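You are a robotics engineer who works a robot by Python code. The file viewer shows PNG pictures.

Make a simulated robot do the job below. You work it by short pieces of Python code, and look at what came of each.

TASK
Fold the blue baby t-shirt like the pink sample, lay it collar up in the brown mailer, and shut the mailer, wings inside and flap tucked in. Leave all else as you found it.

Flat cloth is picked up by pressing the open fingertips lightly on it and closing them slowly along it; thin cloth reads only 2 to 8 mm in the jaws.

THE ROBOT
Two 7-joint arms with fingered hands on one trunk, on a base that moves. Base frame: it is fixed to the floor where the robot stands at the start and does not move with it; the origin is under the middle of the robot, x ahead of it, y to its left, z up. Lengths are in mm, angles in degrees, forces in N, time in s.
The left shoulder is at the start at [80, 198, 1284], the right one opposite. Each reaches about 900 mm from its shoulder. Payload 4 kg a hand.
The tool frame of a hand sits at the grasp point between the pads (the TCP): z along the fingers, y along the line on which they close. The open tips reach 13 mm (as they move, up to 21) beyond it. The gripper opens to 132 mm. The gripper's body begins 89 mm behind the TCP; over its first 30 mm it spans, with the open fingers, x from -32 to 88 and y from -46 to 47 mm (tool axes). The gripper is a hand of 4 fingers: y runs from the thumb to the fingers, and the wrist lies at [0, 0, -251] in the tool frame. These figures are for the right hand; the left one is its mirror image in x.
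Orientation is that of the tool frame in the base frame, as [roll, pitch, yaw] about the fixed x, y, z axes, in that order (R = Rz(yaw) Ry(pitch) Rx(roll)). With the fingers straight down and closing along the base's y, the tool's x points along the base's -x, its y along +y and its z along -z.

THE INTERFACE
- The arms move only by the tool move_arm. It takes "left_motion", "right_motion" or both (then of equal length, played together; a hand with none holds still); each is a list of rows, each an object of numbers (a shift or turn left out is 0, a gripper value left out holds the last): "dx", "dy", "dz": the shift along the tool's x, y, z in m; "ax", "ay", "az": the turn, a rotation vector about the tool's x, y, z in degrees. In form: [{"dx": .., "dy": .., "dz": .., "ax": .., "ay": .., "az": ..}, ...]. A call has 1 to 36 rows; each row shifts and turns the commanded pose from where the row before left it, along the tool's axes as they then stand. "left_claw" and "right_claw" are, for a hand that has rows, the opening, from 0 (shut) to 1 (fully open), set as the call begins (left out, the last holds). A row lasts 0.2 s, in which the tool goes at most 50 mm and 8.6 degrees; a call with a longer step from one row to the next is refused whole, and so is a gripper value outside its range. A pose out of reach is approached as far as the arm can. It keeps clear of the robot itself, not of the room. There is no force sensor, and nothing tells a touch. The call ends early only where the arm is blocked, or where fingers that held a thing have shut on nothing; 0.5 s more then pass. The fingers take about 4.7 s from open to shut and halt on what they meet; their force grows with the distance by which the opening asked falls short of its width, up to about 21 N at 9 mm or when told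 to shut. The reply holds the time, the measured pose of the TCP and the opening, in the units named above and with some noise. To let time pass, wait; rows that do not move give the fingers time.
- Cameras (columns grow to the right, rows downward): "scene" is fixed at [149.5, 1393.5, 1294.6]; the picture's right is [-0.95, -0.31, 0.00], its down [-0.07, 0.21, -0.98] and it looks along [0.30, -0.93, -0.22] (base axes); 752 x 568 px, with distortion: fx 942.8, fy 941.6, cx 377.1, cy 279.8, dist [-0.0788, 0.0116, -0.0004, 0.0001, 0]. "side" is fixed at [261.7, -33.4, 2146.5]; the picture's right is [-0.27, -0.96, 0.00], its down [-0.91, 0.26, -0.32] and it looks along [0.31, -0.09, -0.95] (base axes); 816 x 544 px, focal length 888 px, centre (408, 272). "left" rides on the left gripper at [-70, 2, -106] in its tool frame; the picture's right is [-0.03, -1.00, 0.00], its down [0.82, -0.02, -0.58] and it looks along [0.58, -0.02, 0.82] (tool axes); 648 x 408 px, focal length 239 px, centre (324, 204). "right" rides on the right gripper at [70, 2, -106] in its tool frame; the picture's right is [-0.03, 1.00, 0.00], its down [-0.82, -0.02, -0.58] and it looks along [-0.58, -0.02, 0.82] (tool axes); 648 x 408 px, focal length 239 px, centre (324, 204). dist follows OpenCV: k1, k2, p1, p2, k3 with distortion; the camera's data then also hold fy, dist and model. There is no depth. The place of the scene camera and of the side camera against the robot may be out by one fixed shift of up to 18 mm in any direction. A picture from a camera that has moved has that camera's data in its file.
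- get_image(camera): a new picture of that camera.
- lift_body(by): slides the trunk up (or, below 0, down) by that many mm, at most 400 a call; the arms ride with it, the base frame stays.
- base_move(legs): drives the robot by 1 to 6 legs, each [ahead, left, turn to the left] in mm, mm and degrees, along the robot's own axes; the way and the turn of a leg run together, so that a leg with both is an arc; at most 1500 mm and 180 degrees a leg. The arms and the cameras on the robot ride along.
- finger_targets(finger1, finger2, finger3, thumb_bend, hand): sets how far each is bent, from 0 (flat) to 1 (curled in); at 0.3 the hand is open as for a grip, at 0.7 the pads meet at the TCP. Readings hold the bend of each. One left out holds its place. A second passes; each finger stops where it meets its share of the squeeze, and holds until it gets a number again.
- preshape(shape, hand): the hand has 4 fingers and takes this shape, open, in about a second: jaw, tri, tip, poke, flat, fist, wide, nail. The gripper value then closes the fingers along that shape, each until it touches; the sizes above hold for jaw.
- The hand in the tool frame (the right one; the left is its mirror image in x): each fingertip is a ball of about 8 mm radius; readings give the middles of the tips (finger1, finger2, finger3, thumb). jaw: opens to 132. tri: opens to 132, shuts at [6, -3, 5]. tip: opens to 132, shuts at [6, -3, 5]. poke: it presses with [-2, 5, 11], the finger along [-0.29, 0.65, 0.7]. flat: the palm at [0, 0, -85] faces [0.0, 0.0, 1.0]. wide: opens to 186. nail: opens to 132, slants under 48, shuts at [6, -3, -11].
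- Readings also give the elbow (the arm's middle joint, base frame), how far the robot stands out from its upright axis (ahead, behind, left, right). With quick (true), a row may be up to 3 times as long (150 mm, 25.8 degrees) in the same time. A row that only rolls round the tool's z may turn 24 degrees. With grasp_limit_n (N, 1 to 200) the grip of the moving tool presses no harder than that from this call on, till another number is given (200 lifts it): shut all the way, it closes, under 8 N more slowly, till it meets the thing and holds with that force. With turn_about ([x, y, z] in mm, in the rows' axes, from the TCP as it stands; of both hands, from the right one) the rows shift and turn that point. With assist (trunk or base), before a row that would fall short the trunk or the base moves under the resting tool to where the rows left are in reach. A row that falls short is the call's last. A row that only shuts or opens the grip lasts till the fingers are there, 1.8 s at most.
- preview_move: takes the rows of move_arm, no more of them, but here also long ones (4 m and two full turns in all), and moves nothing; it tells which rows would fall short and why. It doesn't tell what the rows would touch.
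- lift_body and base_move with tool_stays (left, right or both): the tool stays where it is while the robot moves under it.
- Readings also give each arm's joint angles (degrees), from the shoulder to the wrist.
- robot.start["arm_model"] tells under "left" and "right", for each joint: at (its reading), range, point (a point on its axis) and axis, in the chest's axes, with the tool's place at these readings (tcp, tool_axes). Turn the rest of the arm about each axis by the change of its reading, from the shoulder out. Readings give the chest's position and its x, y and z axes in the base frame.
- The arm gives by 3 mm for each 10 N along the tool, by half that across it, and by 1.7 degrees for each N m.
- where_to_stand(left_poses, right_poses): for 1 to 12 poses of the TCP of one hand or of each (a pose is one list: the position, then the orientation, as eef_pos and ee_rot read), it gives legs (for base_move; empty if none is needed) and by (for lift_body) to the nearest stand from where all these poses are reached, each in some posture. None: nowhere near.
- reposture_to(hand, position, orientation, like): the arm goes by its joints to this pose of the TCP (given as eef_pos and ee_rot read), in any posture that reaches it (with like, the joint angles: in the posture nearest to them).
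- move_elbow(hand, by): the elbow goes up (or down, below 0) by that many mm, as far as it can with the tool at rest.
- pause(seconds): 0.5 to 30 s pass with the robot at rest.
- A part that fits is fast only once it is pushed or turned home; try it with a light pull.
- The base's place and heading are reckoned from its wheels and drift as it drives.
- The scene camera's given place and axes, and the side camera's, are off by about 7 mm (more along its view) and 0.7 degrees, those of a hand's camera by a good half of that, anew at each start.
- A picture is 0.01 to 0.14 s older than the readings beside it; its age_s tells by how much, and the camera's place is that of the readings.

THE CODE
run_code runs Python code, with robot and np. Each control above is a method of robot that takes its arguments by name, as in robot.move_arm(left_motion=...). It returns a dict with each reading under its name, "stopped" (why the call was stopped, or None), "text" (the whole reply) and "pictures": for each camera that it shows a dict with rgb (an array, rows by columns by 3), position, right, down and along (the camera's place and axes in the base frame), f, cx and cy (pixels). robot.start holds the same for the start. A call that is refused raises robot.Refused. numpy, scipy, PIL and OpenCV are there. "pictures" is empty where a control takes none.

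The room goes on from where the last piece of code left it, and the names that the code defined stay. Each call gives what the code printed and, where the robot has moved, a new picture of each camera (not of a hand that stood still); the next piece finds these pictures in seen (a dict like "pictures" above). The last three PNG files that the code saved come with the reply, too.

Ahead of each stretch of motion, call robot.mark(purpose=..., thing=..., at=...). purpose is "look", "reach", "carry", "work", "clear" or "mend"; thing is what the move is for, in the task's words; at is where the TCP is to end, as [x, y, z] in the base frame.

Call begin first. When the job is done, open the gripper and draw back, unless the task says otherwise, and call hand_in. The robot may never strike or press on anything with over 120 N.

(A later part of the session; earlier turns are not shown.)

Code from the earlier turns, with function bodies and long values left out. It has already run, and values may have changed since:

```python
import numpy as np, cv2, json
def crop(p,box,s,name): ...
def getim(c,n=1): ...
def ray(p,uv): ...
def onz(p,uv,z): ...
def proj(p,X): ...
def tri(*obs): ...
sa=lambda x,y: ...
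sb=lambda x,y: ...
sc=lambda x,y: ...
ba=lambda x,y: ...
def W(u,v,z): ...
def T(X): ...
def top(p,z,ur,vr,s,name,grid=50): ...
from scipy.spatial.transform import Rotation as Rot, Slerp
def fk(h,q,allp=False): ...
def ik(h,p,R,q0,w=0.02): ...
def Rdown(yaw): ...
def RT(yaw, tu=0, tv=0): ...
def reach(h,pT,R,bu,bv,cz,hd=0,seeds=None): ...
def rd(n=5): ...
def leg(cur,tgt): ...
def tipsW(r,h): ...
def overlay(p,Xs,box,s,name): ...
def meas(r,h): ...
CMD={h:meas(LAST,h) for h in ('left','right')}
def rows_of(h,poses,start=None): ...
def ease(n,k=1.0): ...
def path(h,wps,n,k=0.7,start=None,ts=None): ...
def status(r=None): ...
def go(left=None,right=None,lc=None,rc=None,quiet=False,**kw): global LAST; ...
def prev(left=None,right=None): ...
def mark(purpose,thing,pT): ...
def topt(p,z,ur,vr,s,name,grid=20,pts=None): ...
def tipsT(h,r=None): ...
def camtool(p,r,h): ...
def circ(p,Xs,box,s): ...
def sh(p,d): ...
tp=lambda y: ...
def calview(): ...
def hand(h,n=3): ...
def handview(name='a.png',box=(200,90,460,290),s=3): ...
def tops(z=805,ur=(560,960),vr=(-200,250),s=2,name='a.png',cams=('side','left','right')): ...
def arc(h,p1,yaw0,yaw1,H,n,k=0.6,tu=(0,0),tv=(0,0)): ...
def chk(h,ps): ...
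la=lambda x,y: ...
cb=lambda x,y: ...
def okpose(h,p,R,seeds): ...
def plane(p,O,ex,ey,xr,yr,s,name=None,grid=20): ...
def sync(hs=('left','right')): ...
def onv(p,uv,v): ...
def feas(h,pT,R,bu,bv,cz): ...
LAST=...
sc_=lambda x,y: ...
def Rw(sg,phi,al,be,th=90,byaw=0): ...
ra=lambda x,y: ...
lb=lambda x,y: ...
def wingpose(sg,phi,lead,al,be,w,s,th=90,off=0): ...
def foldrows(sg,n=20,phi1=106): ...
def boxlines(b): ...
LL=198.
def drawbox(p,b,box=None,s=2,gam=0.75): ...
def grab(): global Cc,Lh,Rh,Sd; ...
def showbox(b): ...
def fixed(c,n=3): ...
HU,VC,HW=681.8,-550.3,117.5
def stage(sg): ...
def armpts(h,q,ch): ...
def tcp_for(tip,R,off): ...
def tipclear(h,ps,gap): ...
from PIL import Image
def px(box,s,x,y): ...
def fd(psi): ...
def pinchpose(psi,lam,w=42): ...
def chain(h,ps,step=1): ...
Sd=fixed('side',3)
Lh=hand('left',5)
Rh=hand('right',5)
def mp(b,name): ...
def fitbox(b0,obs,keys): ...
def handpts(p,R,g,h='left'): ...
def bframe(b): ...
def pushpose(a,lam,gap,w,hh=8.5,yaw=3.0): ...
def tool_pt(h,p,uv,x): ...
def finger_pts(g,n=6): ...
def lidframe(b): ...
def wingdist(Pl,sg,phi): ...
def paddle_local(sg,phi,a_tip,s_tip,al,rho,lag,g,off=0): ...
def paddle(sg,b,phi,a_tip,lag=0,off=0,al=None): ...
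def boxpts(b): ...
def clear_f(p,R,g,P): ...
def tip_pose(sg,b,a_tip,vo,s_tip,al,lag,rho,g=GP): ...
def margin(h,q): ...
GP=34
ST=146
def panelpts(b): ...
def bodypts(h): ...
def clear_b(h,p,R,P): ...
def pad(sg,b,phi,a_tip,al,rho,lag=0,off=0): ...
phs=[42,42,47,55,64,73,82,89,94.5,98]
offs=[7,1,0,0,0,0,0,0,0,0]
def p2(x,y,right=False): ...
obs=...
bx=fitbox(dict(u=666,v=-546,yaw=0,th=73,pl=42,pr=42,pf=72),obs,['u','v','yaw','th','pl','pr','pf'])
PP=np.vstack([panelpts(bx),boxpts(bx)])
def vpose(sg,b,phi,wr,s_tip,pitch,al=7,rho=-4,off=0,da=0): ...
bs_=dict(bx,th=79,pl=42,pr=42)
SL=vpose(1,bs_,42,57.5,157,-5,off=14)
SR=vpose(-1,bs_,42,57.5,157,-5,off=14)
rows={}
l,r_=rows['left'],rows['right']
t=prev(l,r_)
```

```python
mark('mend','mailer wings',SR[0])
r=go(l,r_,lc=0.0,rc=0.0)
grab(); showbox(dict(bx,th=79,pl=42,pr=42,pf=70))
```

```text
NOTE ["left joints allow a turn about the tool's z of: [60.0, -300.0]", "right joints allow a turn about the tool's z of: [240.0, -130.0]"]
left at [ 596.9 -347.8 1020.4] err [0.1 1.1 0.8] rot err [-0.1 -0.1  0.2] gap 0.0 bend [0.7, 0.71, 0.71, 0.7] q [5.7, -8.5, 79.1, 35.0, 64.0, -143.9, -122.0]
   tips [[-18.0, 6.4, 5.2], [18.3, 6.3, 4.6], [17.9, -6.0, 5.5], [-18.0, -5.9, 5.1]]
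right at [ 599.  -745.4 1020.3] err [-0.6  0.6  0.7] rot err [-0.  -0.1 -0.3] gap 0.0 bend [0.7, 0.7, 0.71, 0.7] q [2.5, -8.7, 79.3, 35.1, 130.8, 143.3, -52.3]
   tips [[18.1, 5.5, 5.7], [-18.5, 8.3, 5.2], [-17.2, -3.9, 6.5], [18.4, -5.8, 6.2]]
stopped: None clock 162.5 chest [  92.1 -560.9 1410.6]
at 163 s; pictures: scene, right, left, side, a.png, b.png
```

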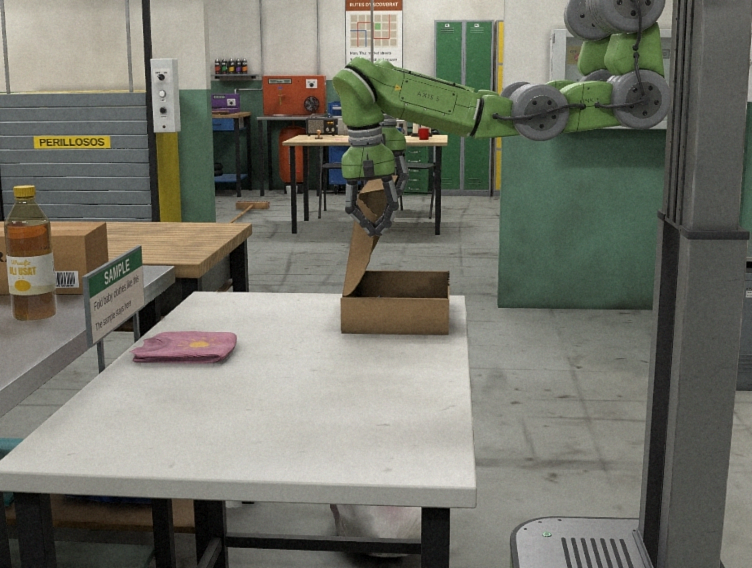

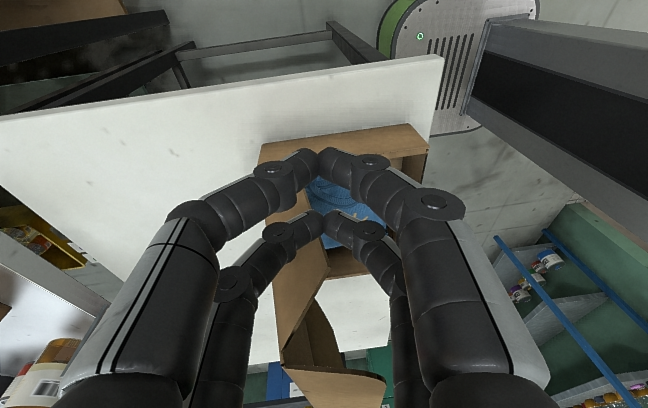

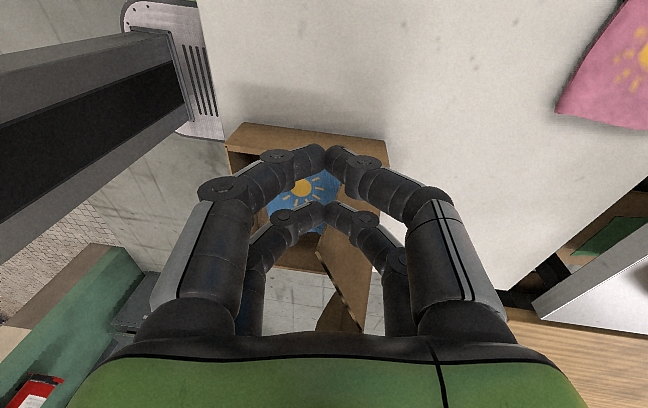

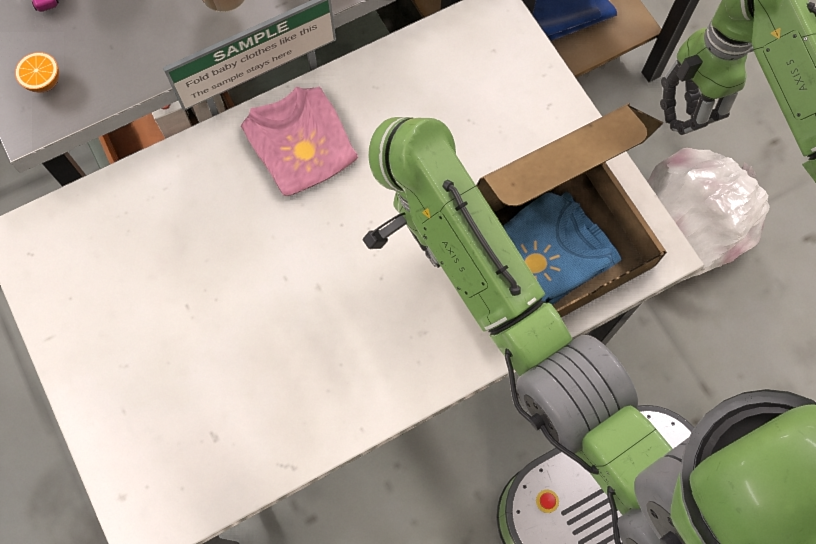

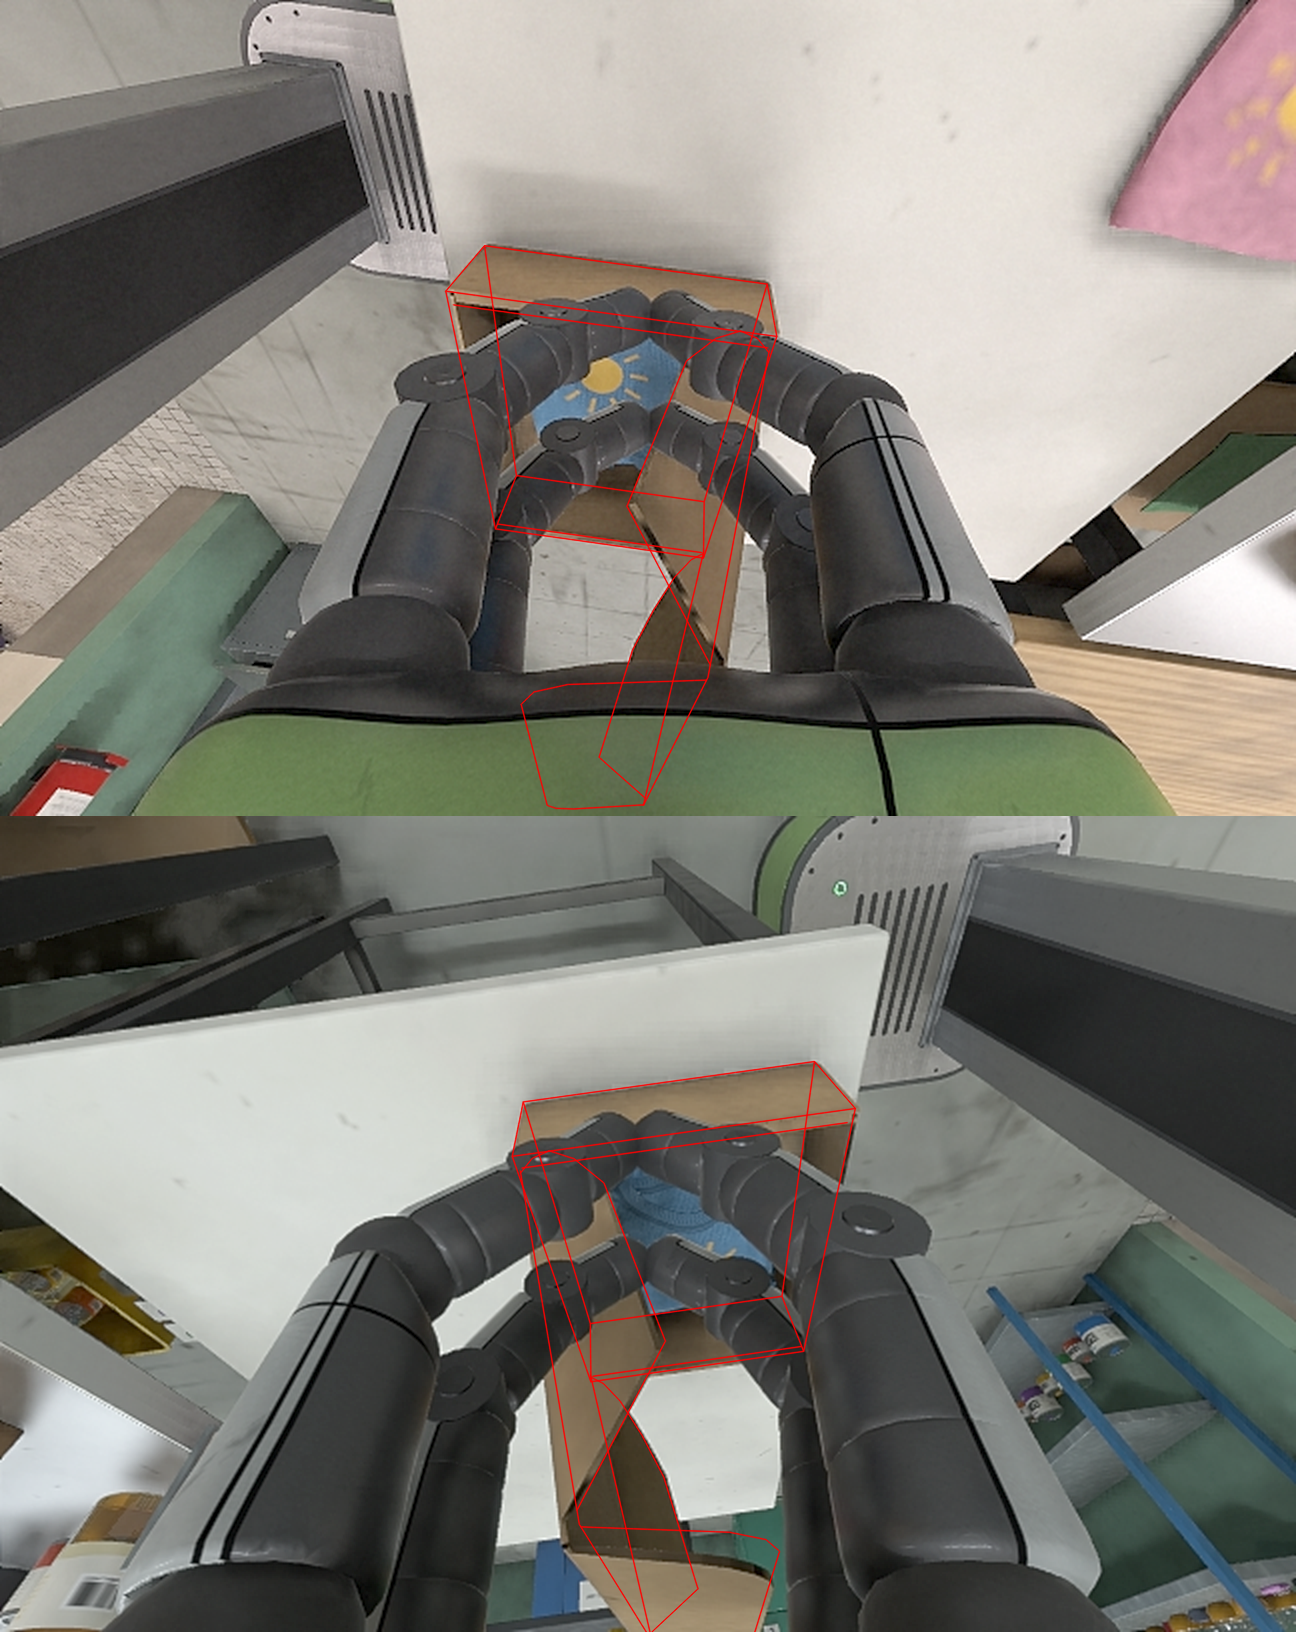

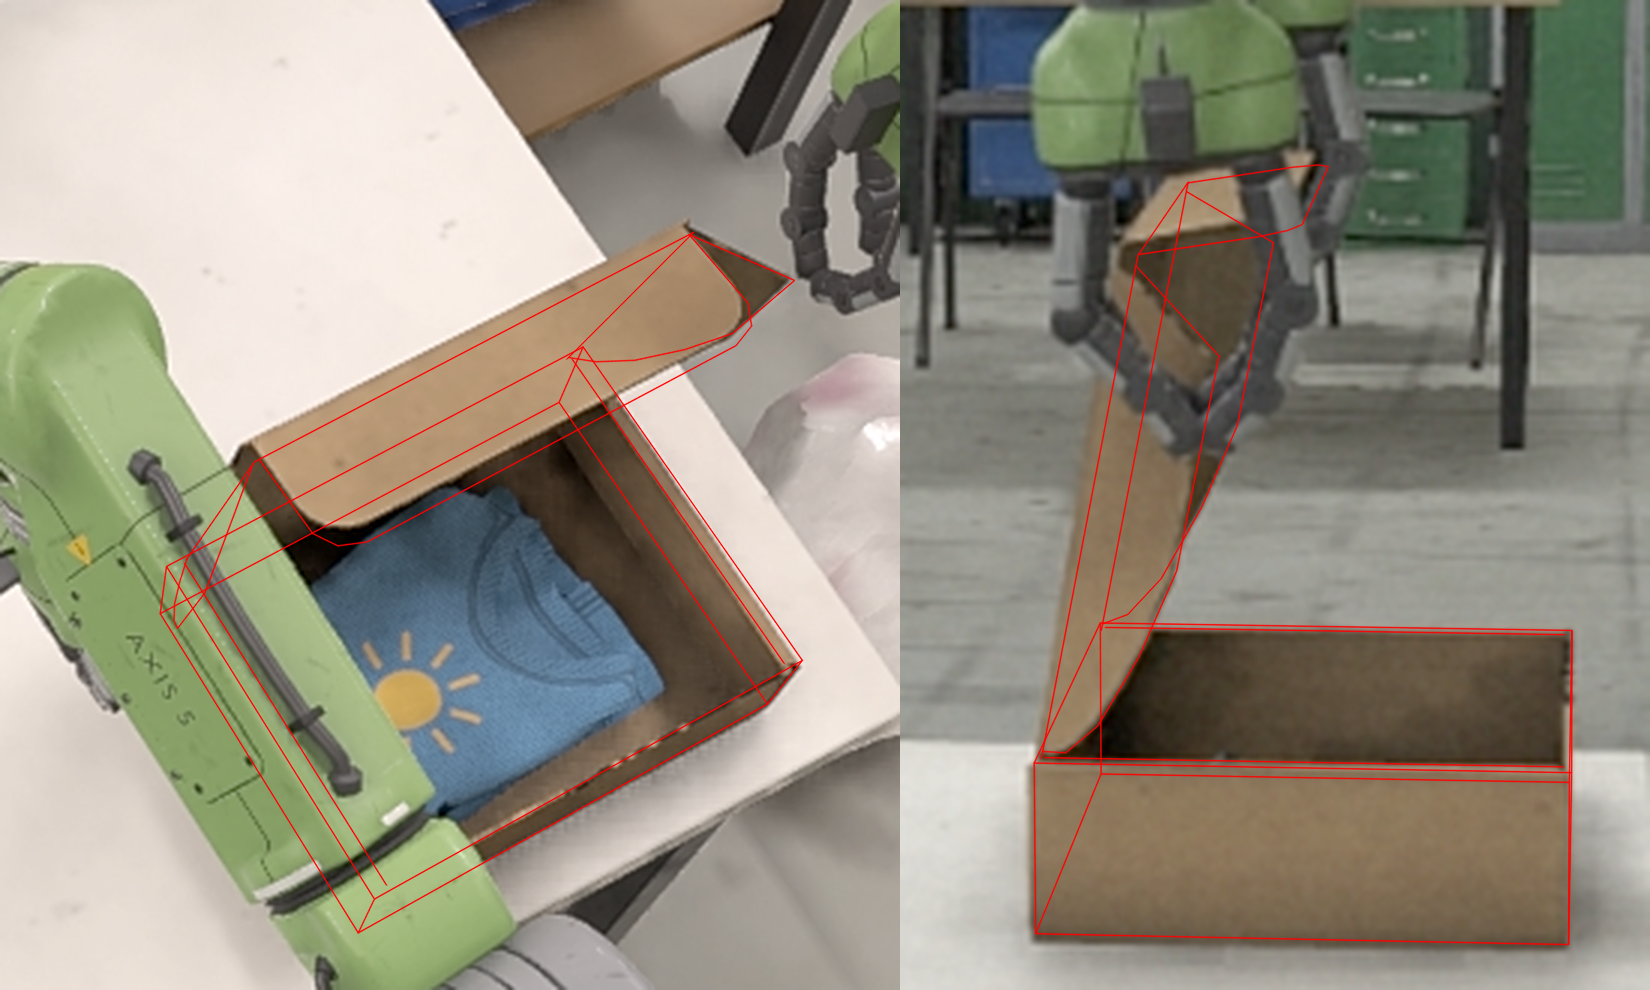

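```python
Lh=hand('left',6); Rh=hand('right',6)
b_=dict(bx,th=80,pl=42,pr=43,pf=70)
def zoom(p,h,box,s,b):
    im=drawbox(p,b,box,s,0.6)
    for X in tipsW(LAST,h):
        q=(proj(p,X)[0]+0.5-box[:2])*s; d=np.linalg.norm(np.array(X)-p['position']); cv2.circle(im,tuple(int(v) for v in q),int(8/d*p['f']*s),(0,255,255),1,cv2.LINE_AA)
    return im
zb=(270,180,390,345)
Image.fromarray(np.hstack([zoom(Lh,'left',zb,7,b_),zoom(Rh,'right',zb,7,b_)])).save('a.png')
print(T(Lh['position']),T(Rh['position'])); print(tipsT('left'),tipsT('right'))
```

```text
[ 596.5 -263.4 1121.4] [ 598.  -826.9 1111.7]
[[ 588.5 -331.2 1013.8]
 [ 591.9 -367.  1018.6]
 [ 604.  -365.8 1016.5]
 [ 600.7 -330.2 1012.7]] [[ 591.6 -762.3 1013.1]
 [ 591.7 -725.9 1018.1]
 [ 603.7 -727.8 1015.5]
 [ 602.8 -763.2 1011.5]]
at 163 s; pictures: a.png
```

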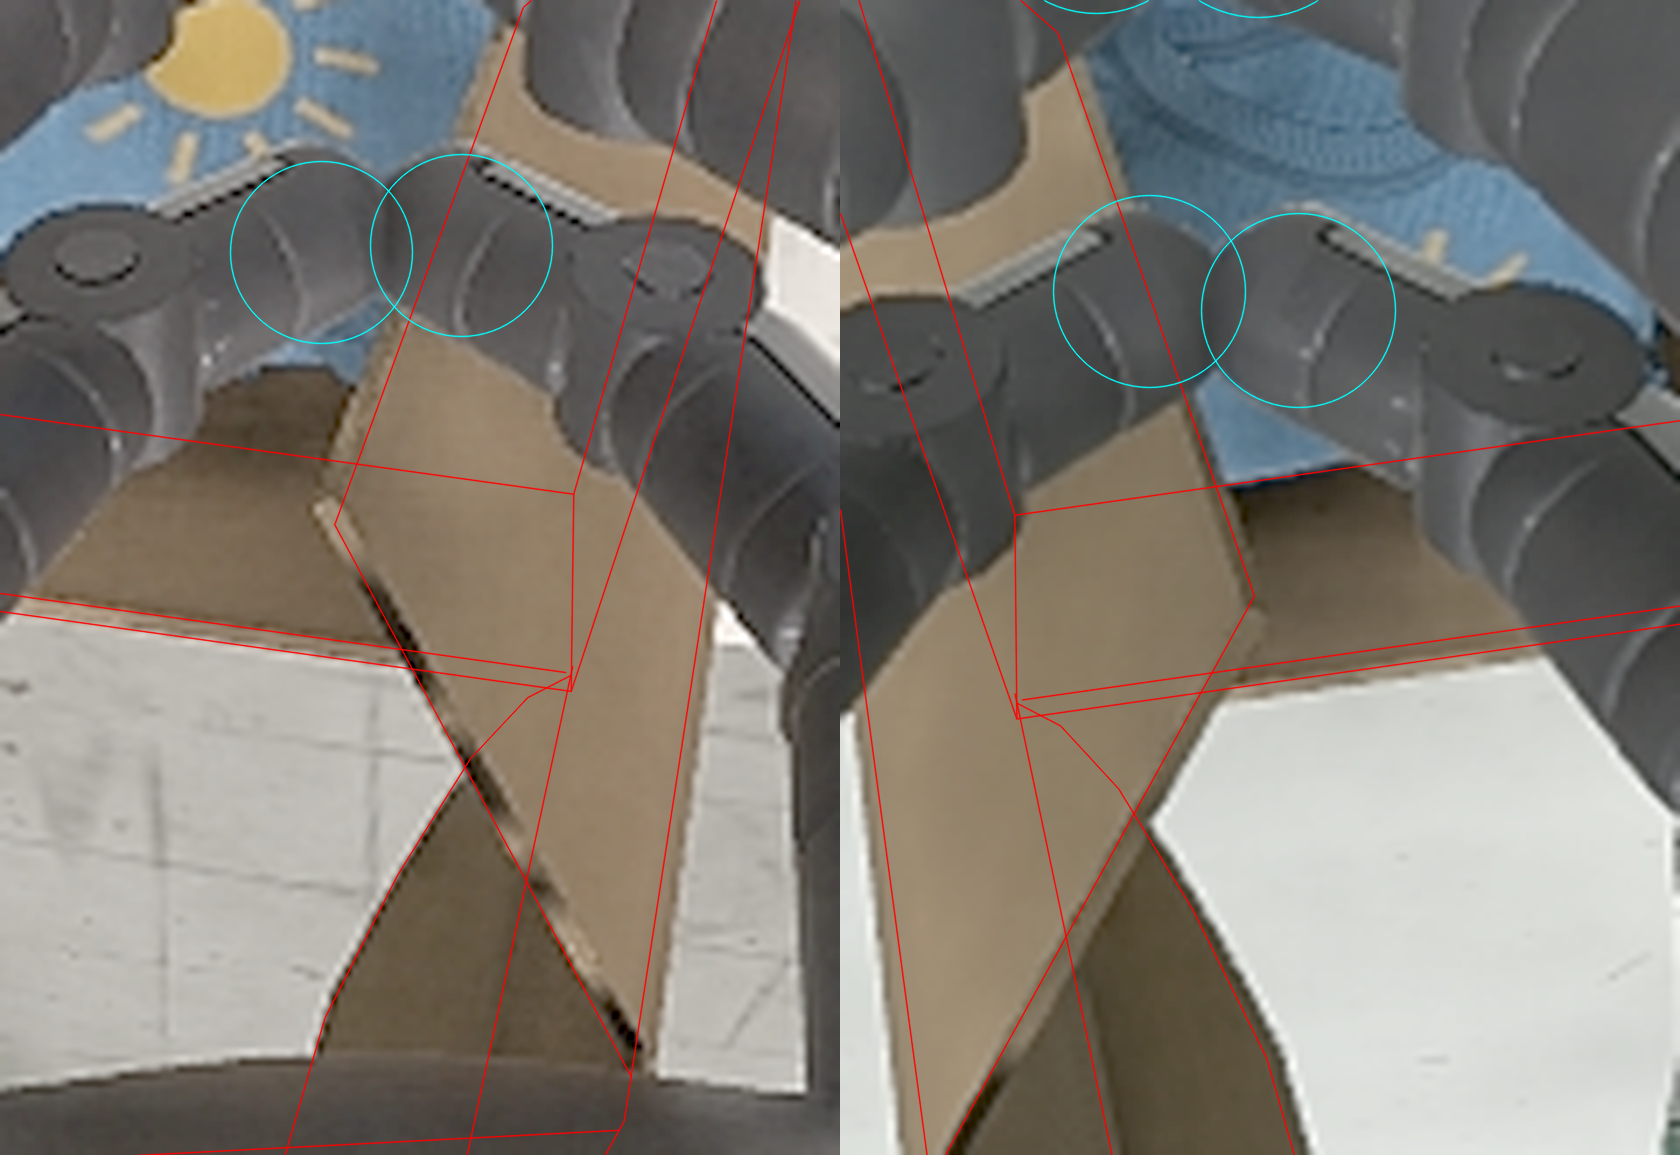

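```python
bx=dict(bx,v=-545.8,th=80,pl=42,pr=43,pf=70)
phs=[42,42,42.5,48,56,65,74,82,88,92.5,95]; offs=[9,3.5,0,0,0,0,0,0,0,0,0]
wr=lambda ph: float(np.interp(ph,[42,60,70,80,95],[57.5,55,53.2,51.5,50]))
l=[vpose(1,bx,ph,wr(ph),157,-6,off=o,da=1.2) for ph,o in zip(phs,offs)]
r_=[vpose(-1,bx,ph,wr(ph),157,-6,off=o,da=-0.8) for ph,o in zip(phs,offs)]
for a,b in zip(l,r_): print(a[0],b[0])
chk('left',l); chk('right',r_); t=prev(l,r_)
if 'every row is in reach' in t:
    mark('work','mailer wings',r_[-1][0])
    r=go(l,r_)
    grab(); bx=dict(bx,pl=95,pr=95); showbox(bx)
```

```text
[ 598.3 -352.8 1020.5] [ 603.  -739.8 1020.9]
[ 598.3 -358.3 1020.5] [ 602.9 -734.3 1020.9]
[ 598.  -362.1 1020.5] [ 602.5 -730.4 1020.8]
[ 594.1 -365.9 1019.8] [ 598.6 -726.7 1020.1]
[ 589.3 -372.  1018.9] [ 593.7 -720.7 1019.3]
[ 585.1 -379.5 1018.2] [ 589.4 -713.2 1018.5]
[ 582.4 -387.4 1017.7] [ 586.6 -705.4 1018. ]
[ 580.9 -394.4 1017.4] [ 584.9 -698.3 1017.8]
[ 580.1 -399.7 1017.3] [ 584.1 -693.  1017.6]
[ 579.8 -403.7 1017.2] [ 583.8 -689.1 1017.6]
[ 579.8 -405.9 1017.2] [ 583.7 -686.9 1017.6]
left 11 max step 8.6 max turn 1.0
right 11 max step 8.6 max turn 1.0
preview: every row is in reach
left fingertips at the last pose, as now bent (base frame): [[645.0, -247.0, 1011.0], [657.0, -281.0, 1016.0], [668.0, -277.0, 1014.0], [657.0, -243.0, 1010.0]]
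right fingertips at the last pose, as now bent (base frame): [[721.0, -552.0, 1011.0], [714.0, -517.0, 1016.0], [726.0, -515.0, 1014.0], [733.0, -550.0, 1009.0]]
NOTE ["left joints allow a turn about the tool's z of: [70.0, -290.0]", "right joints allow a turn about the tool's z of: [230.0, -130.0]"]
left at [ 579.6 -404.4 1018.1] err [-0.2  1.5  0.9] rot err [-0.2 -0.1  0.2] gap 1.3 bend [0.71, 0.71, 0.71, 0.71] q [-1.5, -13.6, 83.5, 35.1, 63.9, -142.8, -115.3]
   tips [[-18.0, 6.4, 5.2], [18.1, 7.0, 4.3], [18.6, -6.5, 4.9], [-18.1, -6.0, 3.4]]
right at [ 583.1 -686.8 1018.6] err [-0.7  0.1  1. ] rot err [-0.  -0.2 -0.3] gap 0.3 bend [0.71, 0.7, 0.72, 0.7] q [-5.1, -11.5, 79.2, 38.7, 130.3, 145.0, -45.6]
   tips [[18.4, 6.2, 5.1], [-16.9, 9.9, 3.8], [-18.1, -3.7, 4.3], [18.0, -7.2, 4.7]]
stopped: None clock 165.4 chest [  91.5 -560.9 1410.6]
at 165 s; pictures: scene, right, left, side, a.png, b.png
```

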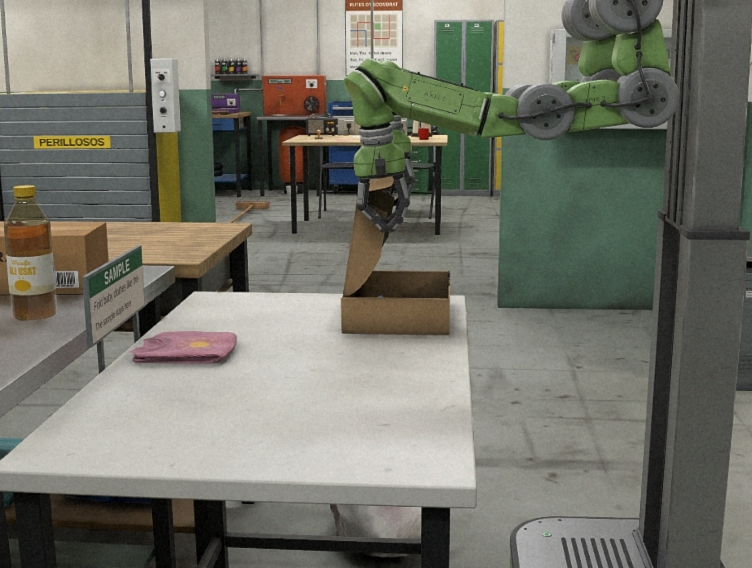

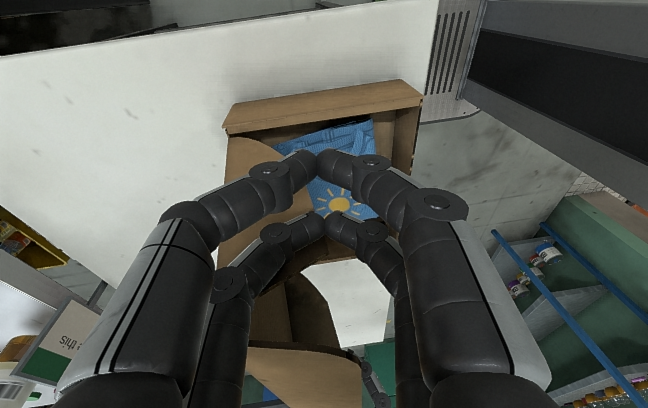

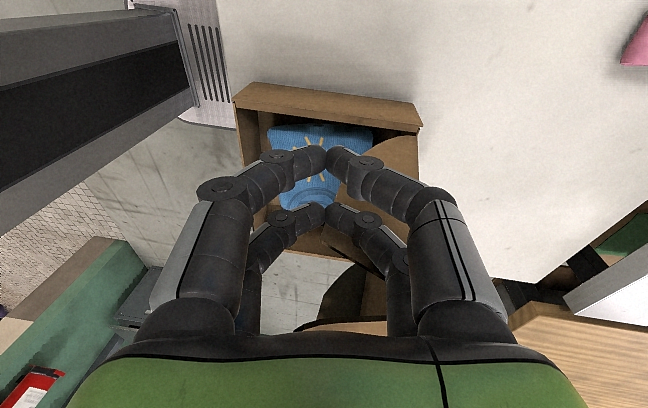

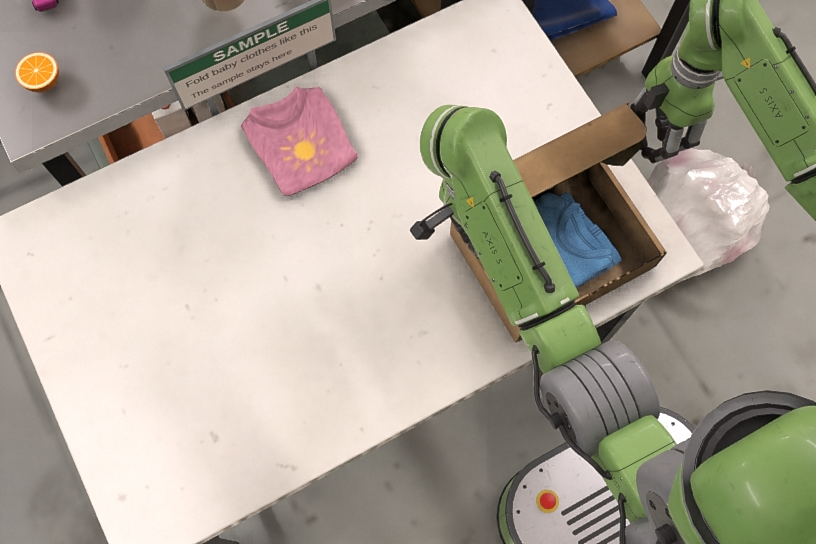

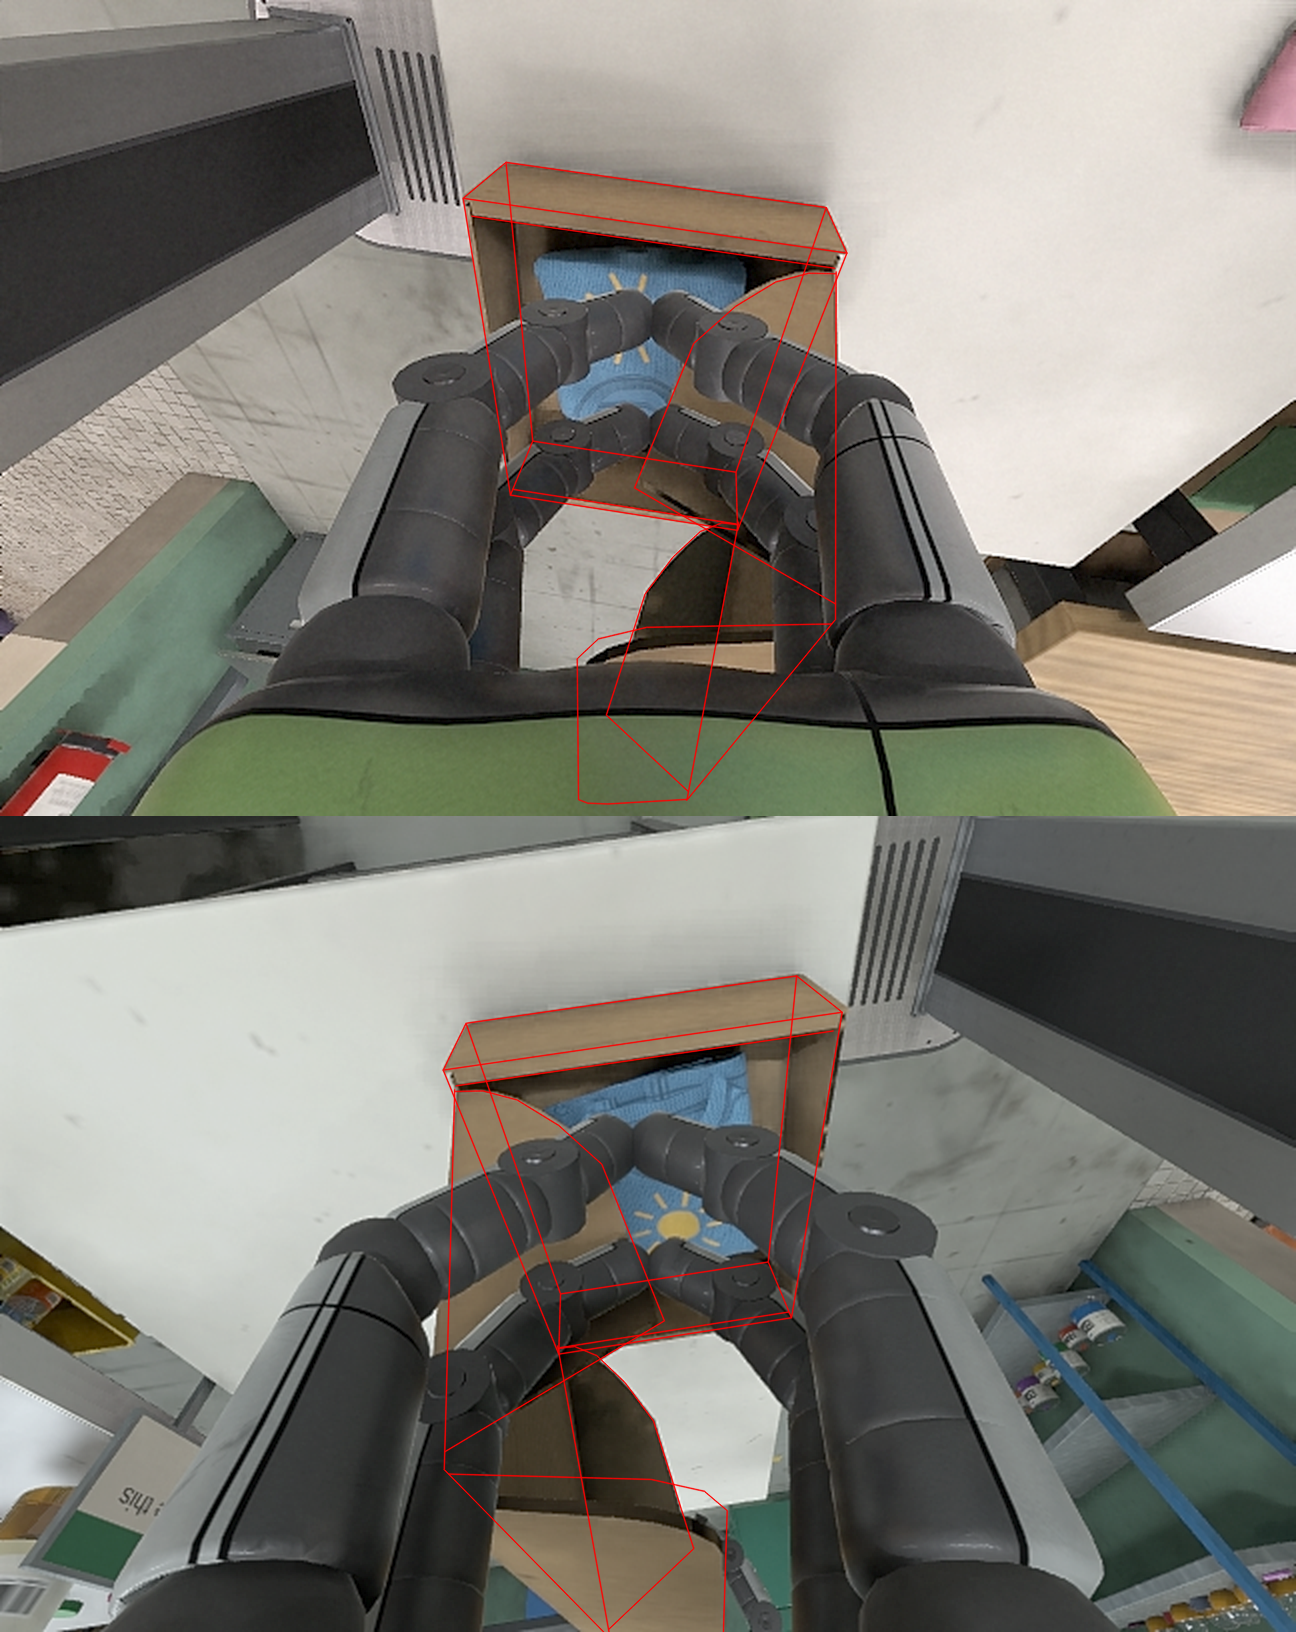

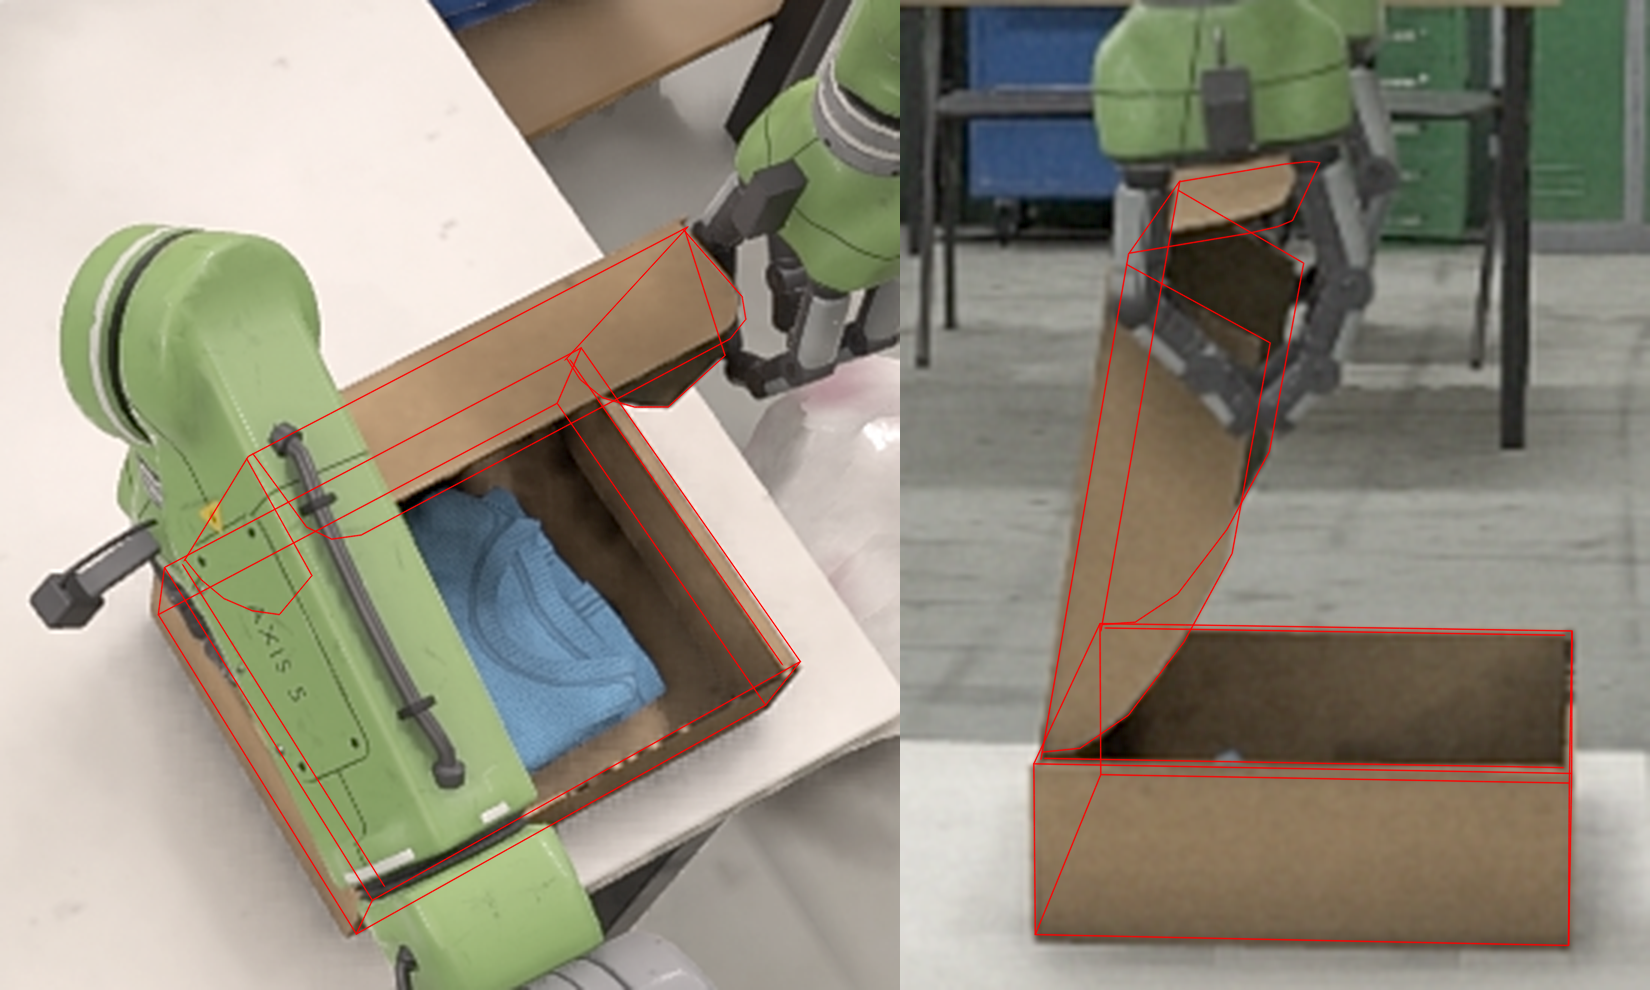

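```python
ch=T(LAST['chest position'])
for h,q in(('right',[-42.9,-33.7,45,87,107,54,47]),('left',[8.4,-35,69.7,48.4,55,-94,-77]),('right',LAST['right_joint angles'])):
    P=fk(h,np.array(q,float),True)[2]; print(h,'J2',P[1],'J3',P[2],'J4',P[3])
# column width from the right camera: front corners of the lower section at the base plate
for nm,p,pts in(('R',Rh,[(939/2,(1015-816)/2)]),('L',Lh,[(350/2,20/2),(397/2,212/2)])):
    print(nm,[T(onz(p,uv,z))[:2]-ch[:2] for uv in pts for z in(250,330)])
for uend,pend in((666,24),(690,24),(690,32),(705,32),(705,38)):
    out=[]
    for h,sg in(('left',1),('right',-1)):
        q=np.array(LAST[h+'_joint angles'],float); em=0
        for t in np.linspace(0.15,1,7):
            p,R=vpose(sg,dict(bx,u=666+(uend-666)*t,th=80-51*t),95,50,157,-6+(pend+6)*t); q,e=ik(h,p-ch,R,q); em=max(em,e)
        P=fk(h,q,True)[2]; out.append(f"{h} e {em:.1f} q {np.round(q)} J3 {np.round(P[2])}")
    print(uend,pend,' | '.join(out))
crop(Sd,(440,300,816,544),3,'a.png')
```

```text
right J2 [  78.9 -197.7    0.2] J3 [  10.8 -261.1 -139.6] J4 [  61.  -214.6 -297.2]
left J2 [ 78.9 197.3   0.2] J3 [ -16.3  183.3 -137.4] J4 [ 107.7  201.6 -254.9]
right J2 [  78.9 -197.7    0.2] J3 [  45.7 -200.7 -164.4] J4 [ 214.2 -185.7 -194.6]
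R [array([-123.1,  153.7]), array([-65.9, 120.1])]
L [array([-55.6, 138.5]), array([ -5.4, 147.9]), array([ -56.3, -148.6]), array([  -6.1, -112.7])]
666 24 left e 0.0 q [  -3.  -52.   56.   90.   30.  -82. -151.] J3 [ -53.  205. -103.] | right e 0.0 q [-10. -49.  54.  90. 159.  83. -12.] J3 [ -46. -220. -109.]
690 24 left e 0.0 q [  -3.  -47.   57.   85.   30.  -84. -151.] J3 [ -45.  204. -113.] | right e 0.0 q [ -9. -45.  55.  86. 159.  84. -14.] J3 [ -38. -216. -119.]
690 32 left e 0.0 q [  -4.  -50.   52.   90.   25.  -70. -156.] J3 [ -50.  205. -107.] | right e 0.0 q [-10. -48.  50.  91. 163.  71.  -8.] J3 [ -44. -220. -112.]
705 32 left e 0.0 q [  -3.  -48.   52.   88.   25.  -71. -156.] J3 [ -45.  204. -113.] | right e 0.0 q [-10. -46.  50.  88. 163.  71.  -9.] J3 [ -39. -218. -118.]
705 38 left e 0.0 q [  -4.  -49.   49.   90.   22.  -60. -160.] J3 [ -48.  206. -109.] | right e 0.1 q [-11. -38.  30. 103. 163.  66.  -6.] J3 [ -22. -217. -133.]
at 165 s; pictures: a.png
```

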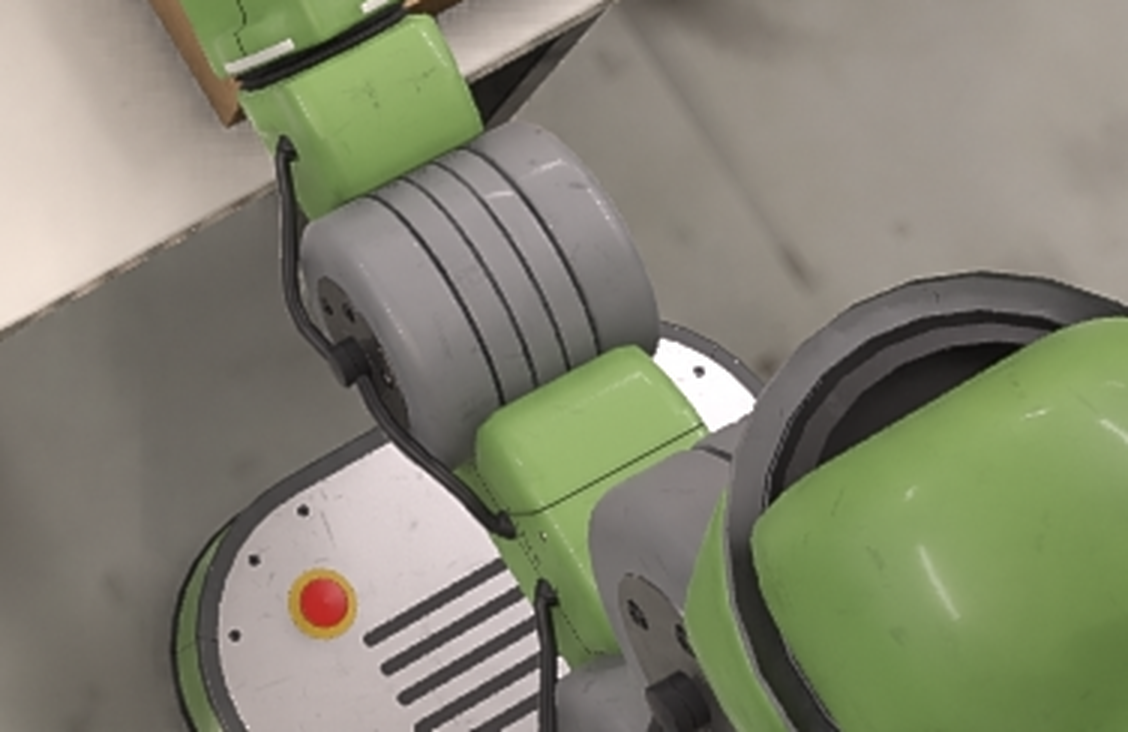

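```python
def swing(ths,b0,u0,u1,ph0,ph1):
    l=[];r_=[]
    for th in ths:
        t=(80-th)/51; b=dict(b0,u=u0+(u1-u0)*t,th=th); pi=-6+37*t; ph=ph0+(ph1-ph0)*t
        l.append(vpose(1,b,ph,50,157,pi,da=1.2)); r_.append(vpose(-1,b,ph,50,157,pi,da=-0.8))
    return l,r_,b
l,r_,bm=swing(80-28*ease(9,0.5),bx,666.3,669,95,97)
l2,r2,be_=swing(52-23*ease(8,0.5),bx,666.3,669,95,97)
chk('left',l); chk('right',r_); t=prev(l+l2,r_+r2)
if 'every row is in reach' in t:
    mark('work','mailer lid',r_[-1][0])
    r=go(l,r_)
    grab(); showbox(bm)
```

```text
left 9 max step 11.4 max turn 2.8
right 9 max step 11.4 max turn 2.8
preview: every row is in reach
left fingertips at the last pose, as now bent (base frame): [[571.0, -267.0, 887.0], [579.0, -302.0, 893.0], [590.0, -298.0, 900.0], [581.0, -264.0, 894.0]]
right fingertips at the last pose, as now bent (base frame): [[646.0, -568.0, 890.0], [634.0, -534.0, 894.0], [645.0, -532.0, 901.0], [657.0, -566.0, 896.0]]
NOTE ["left joints allow a turn about the tool's z of: [40.0, -310.0]", "right joints allow a turn about the tool's z of: [200.0, -150.0]"]
left at [ 520.5 -407.4  961.7] err [-0.7 -0.1  1.1] rot err [-0.1  0.  -0.1] gap 1.0 bend [0.71, 0.71, 0.71, 0.71] q [-2.9, -46.0, 72.7, 79.3, 42.5, -111.2, -136.8]
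   tips [[-18.0, 6.4, 5.2], [18.1, 7.0, 4.3], [18.2, -5.6, 4.1], [-18.1, -6.0, 3.4]]
right at [ 523.6 -685.1  963.1] err [-1.1  1.2  1.2] rot err [-0.2 -0.1 -0. ] gap 0.0 bend [0.71, 0.7, 0.72, 0.71] q [-8.1, -46.0, 74.5, 77.1, 149.3, 109.9, -23.8]
   tips [[18.4, 7.6, 4.3], [-16.9, 9.9, 3.8], [-18.1, -3.7, 4.3], [18.0, -7.2, 4.7]]
stopped: None clock 167.8 chest [  89.8 -561.  1405.3]
at 168 s; pictures: scene, right, left, side, a.png, b.png
```

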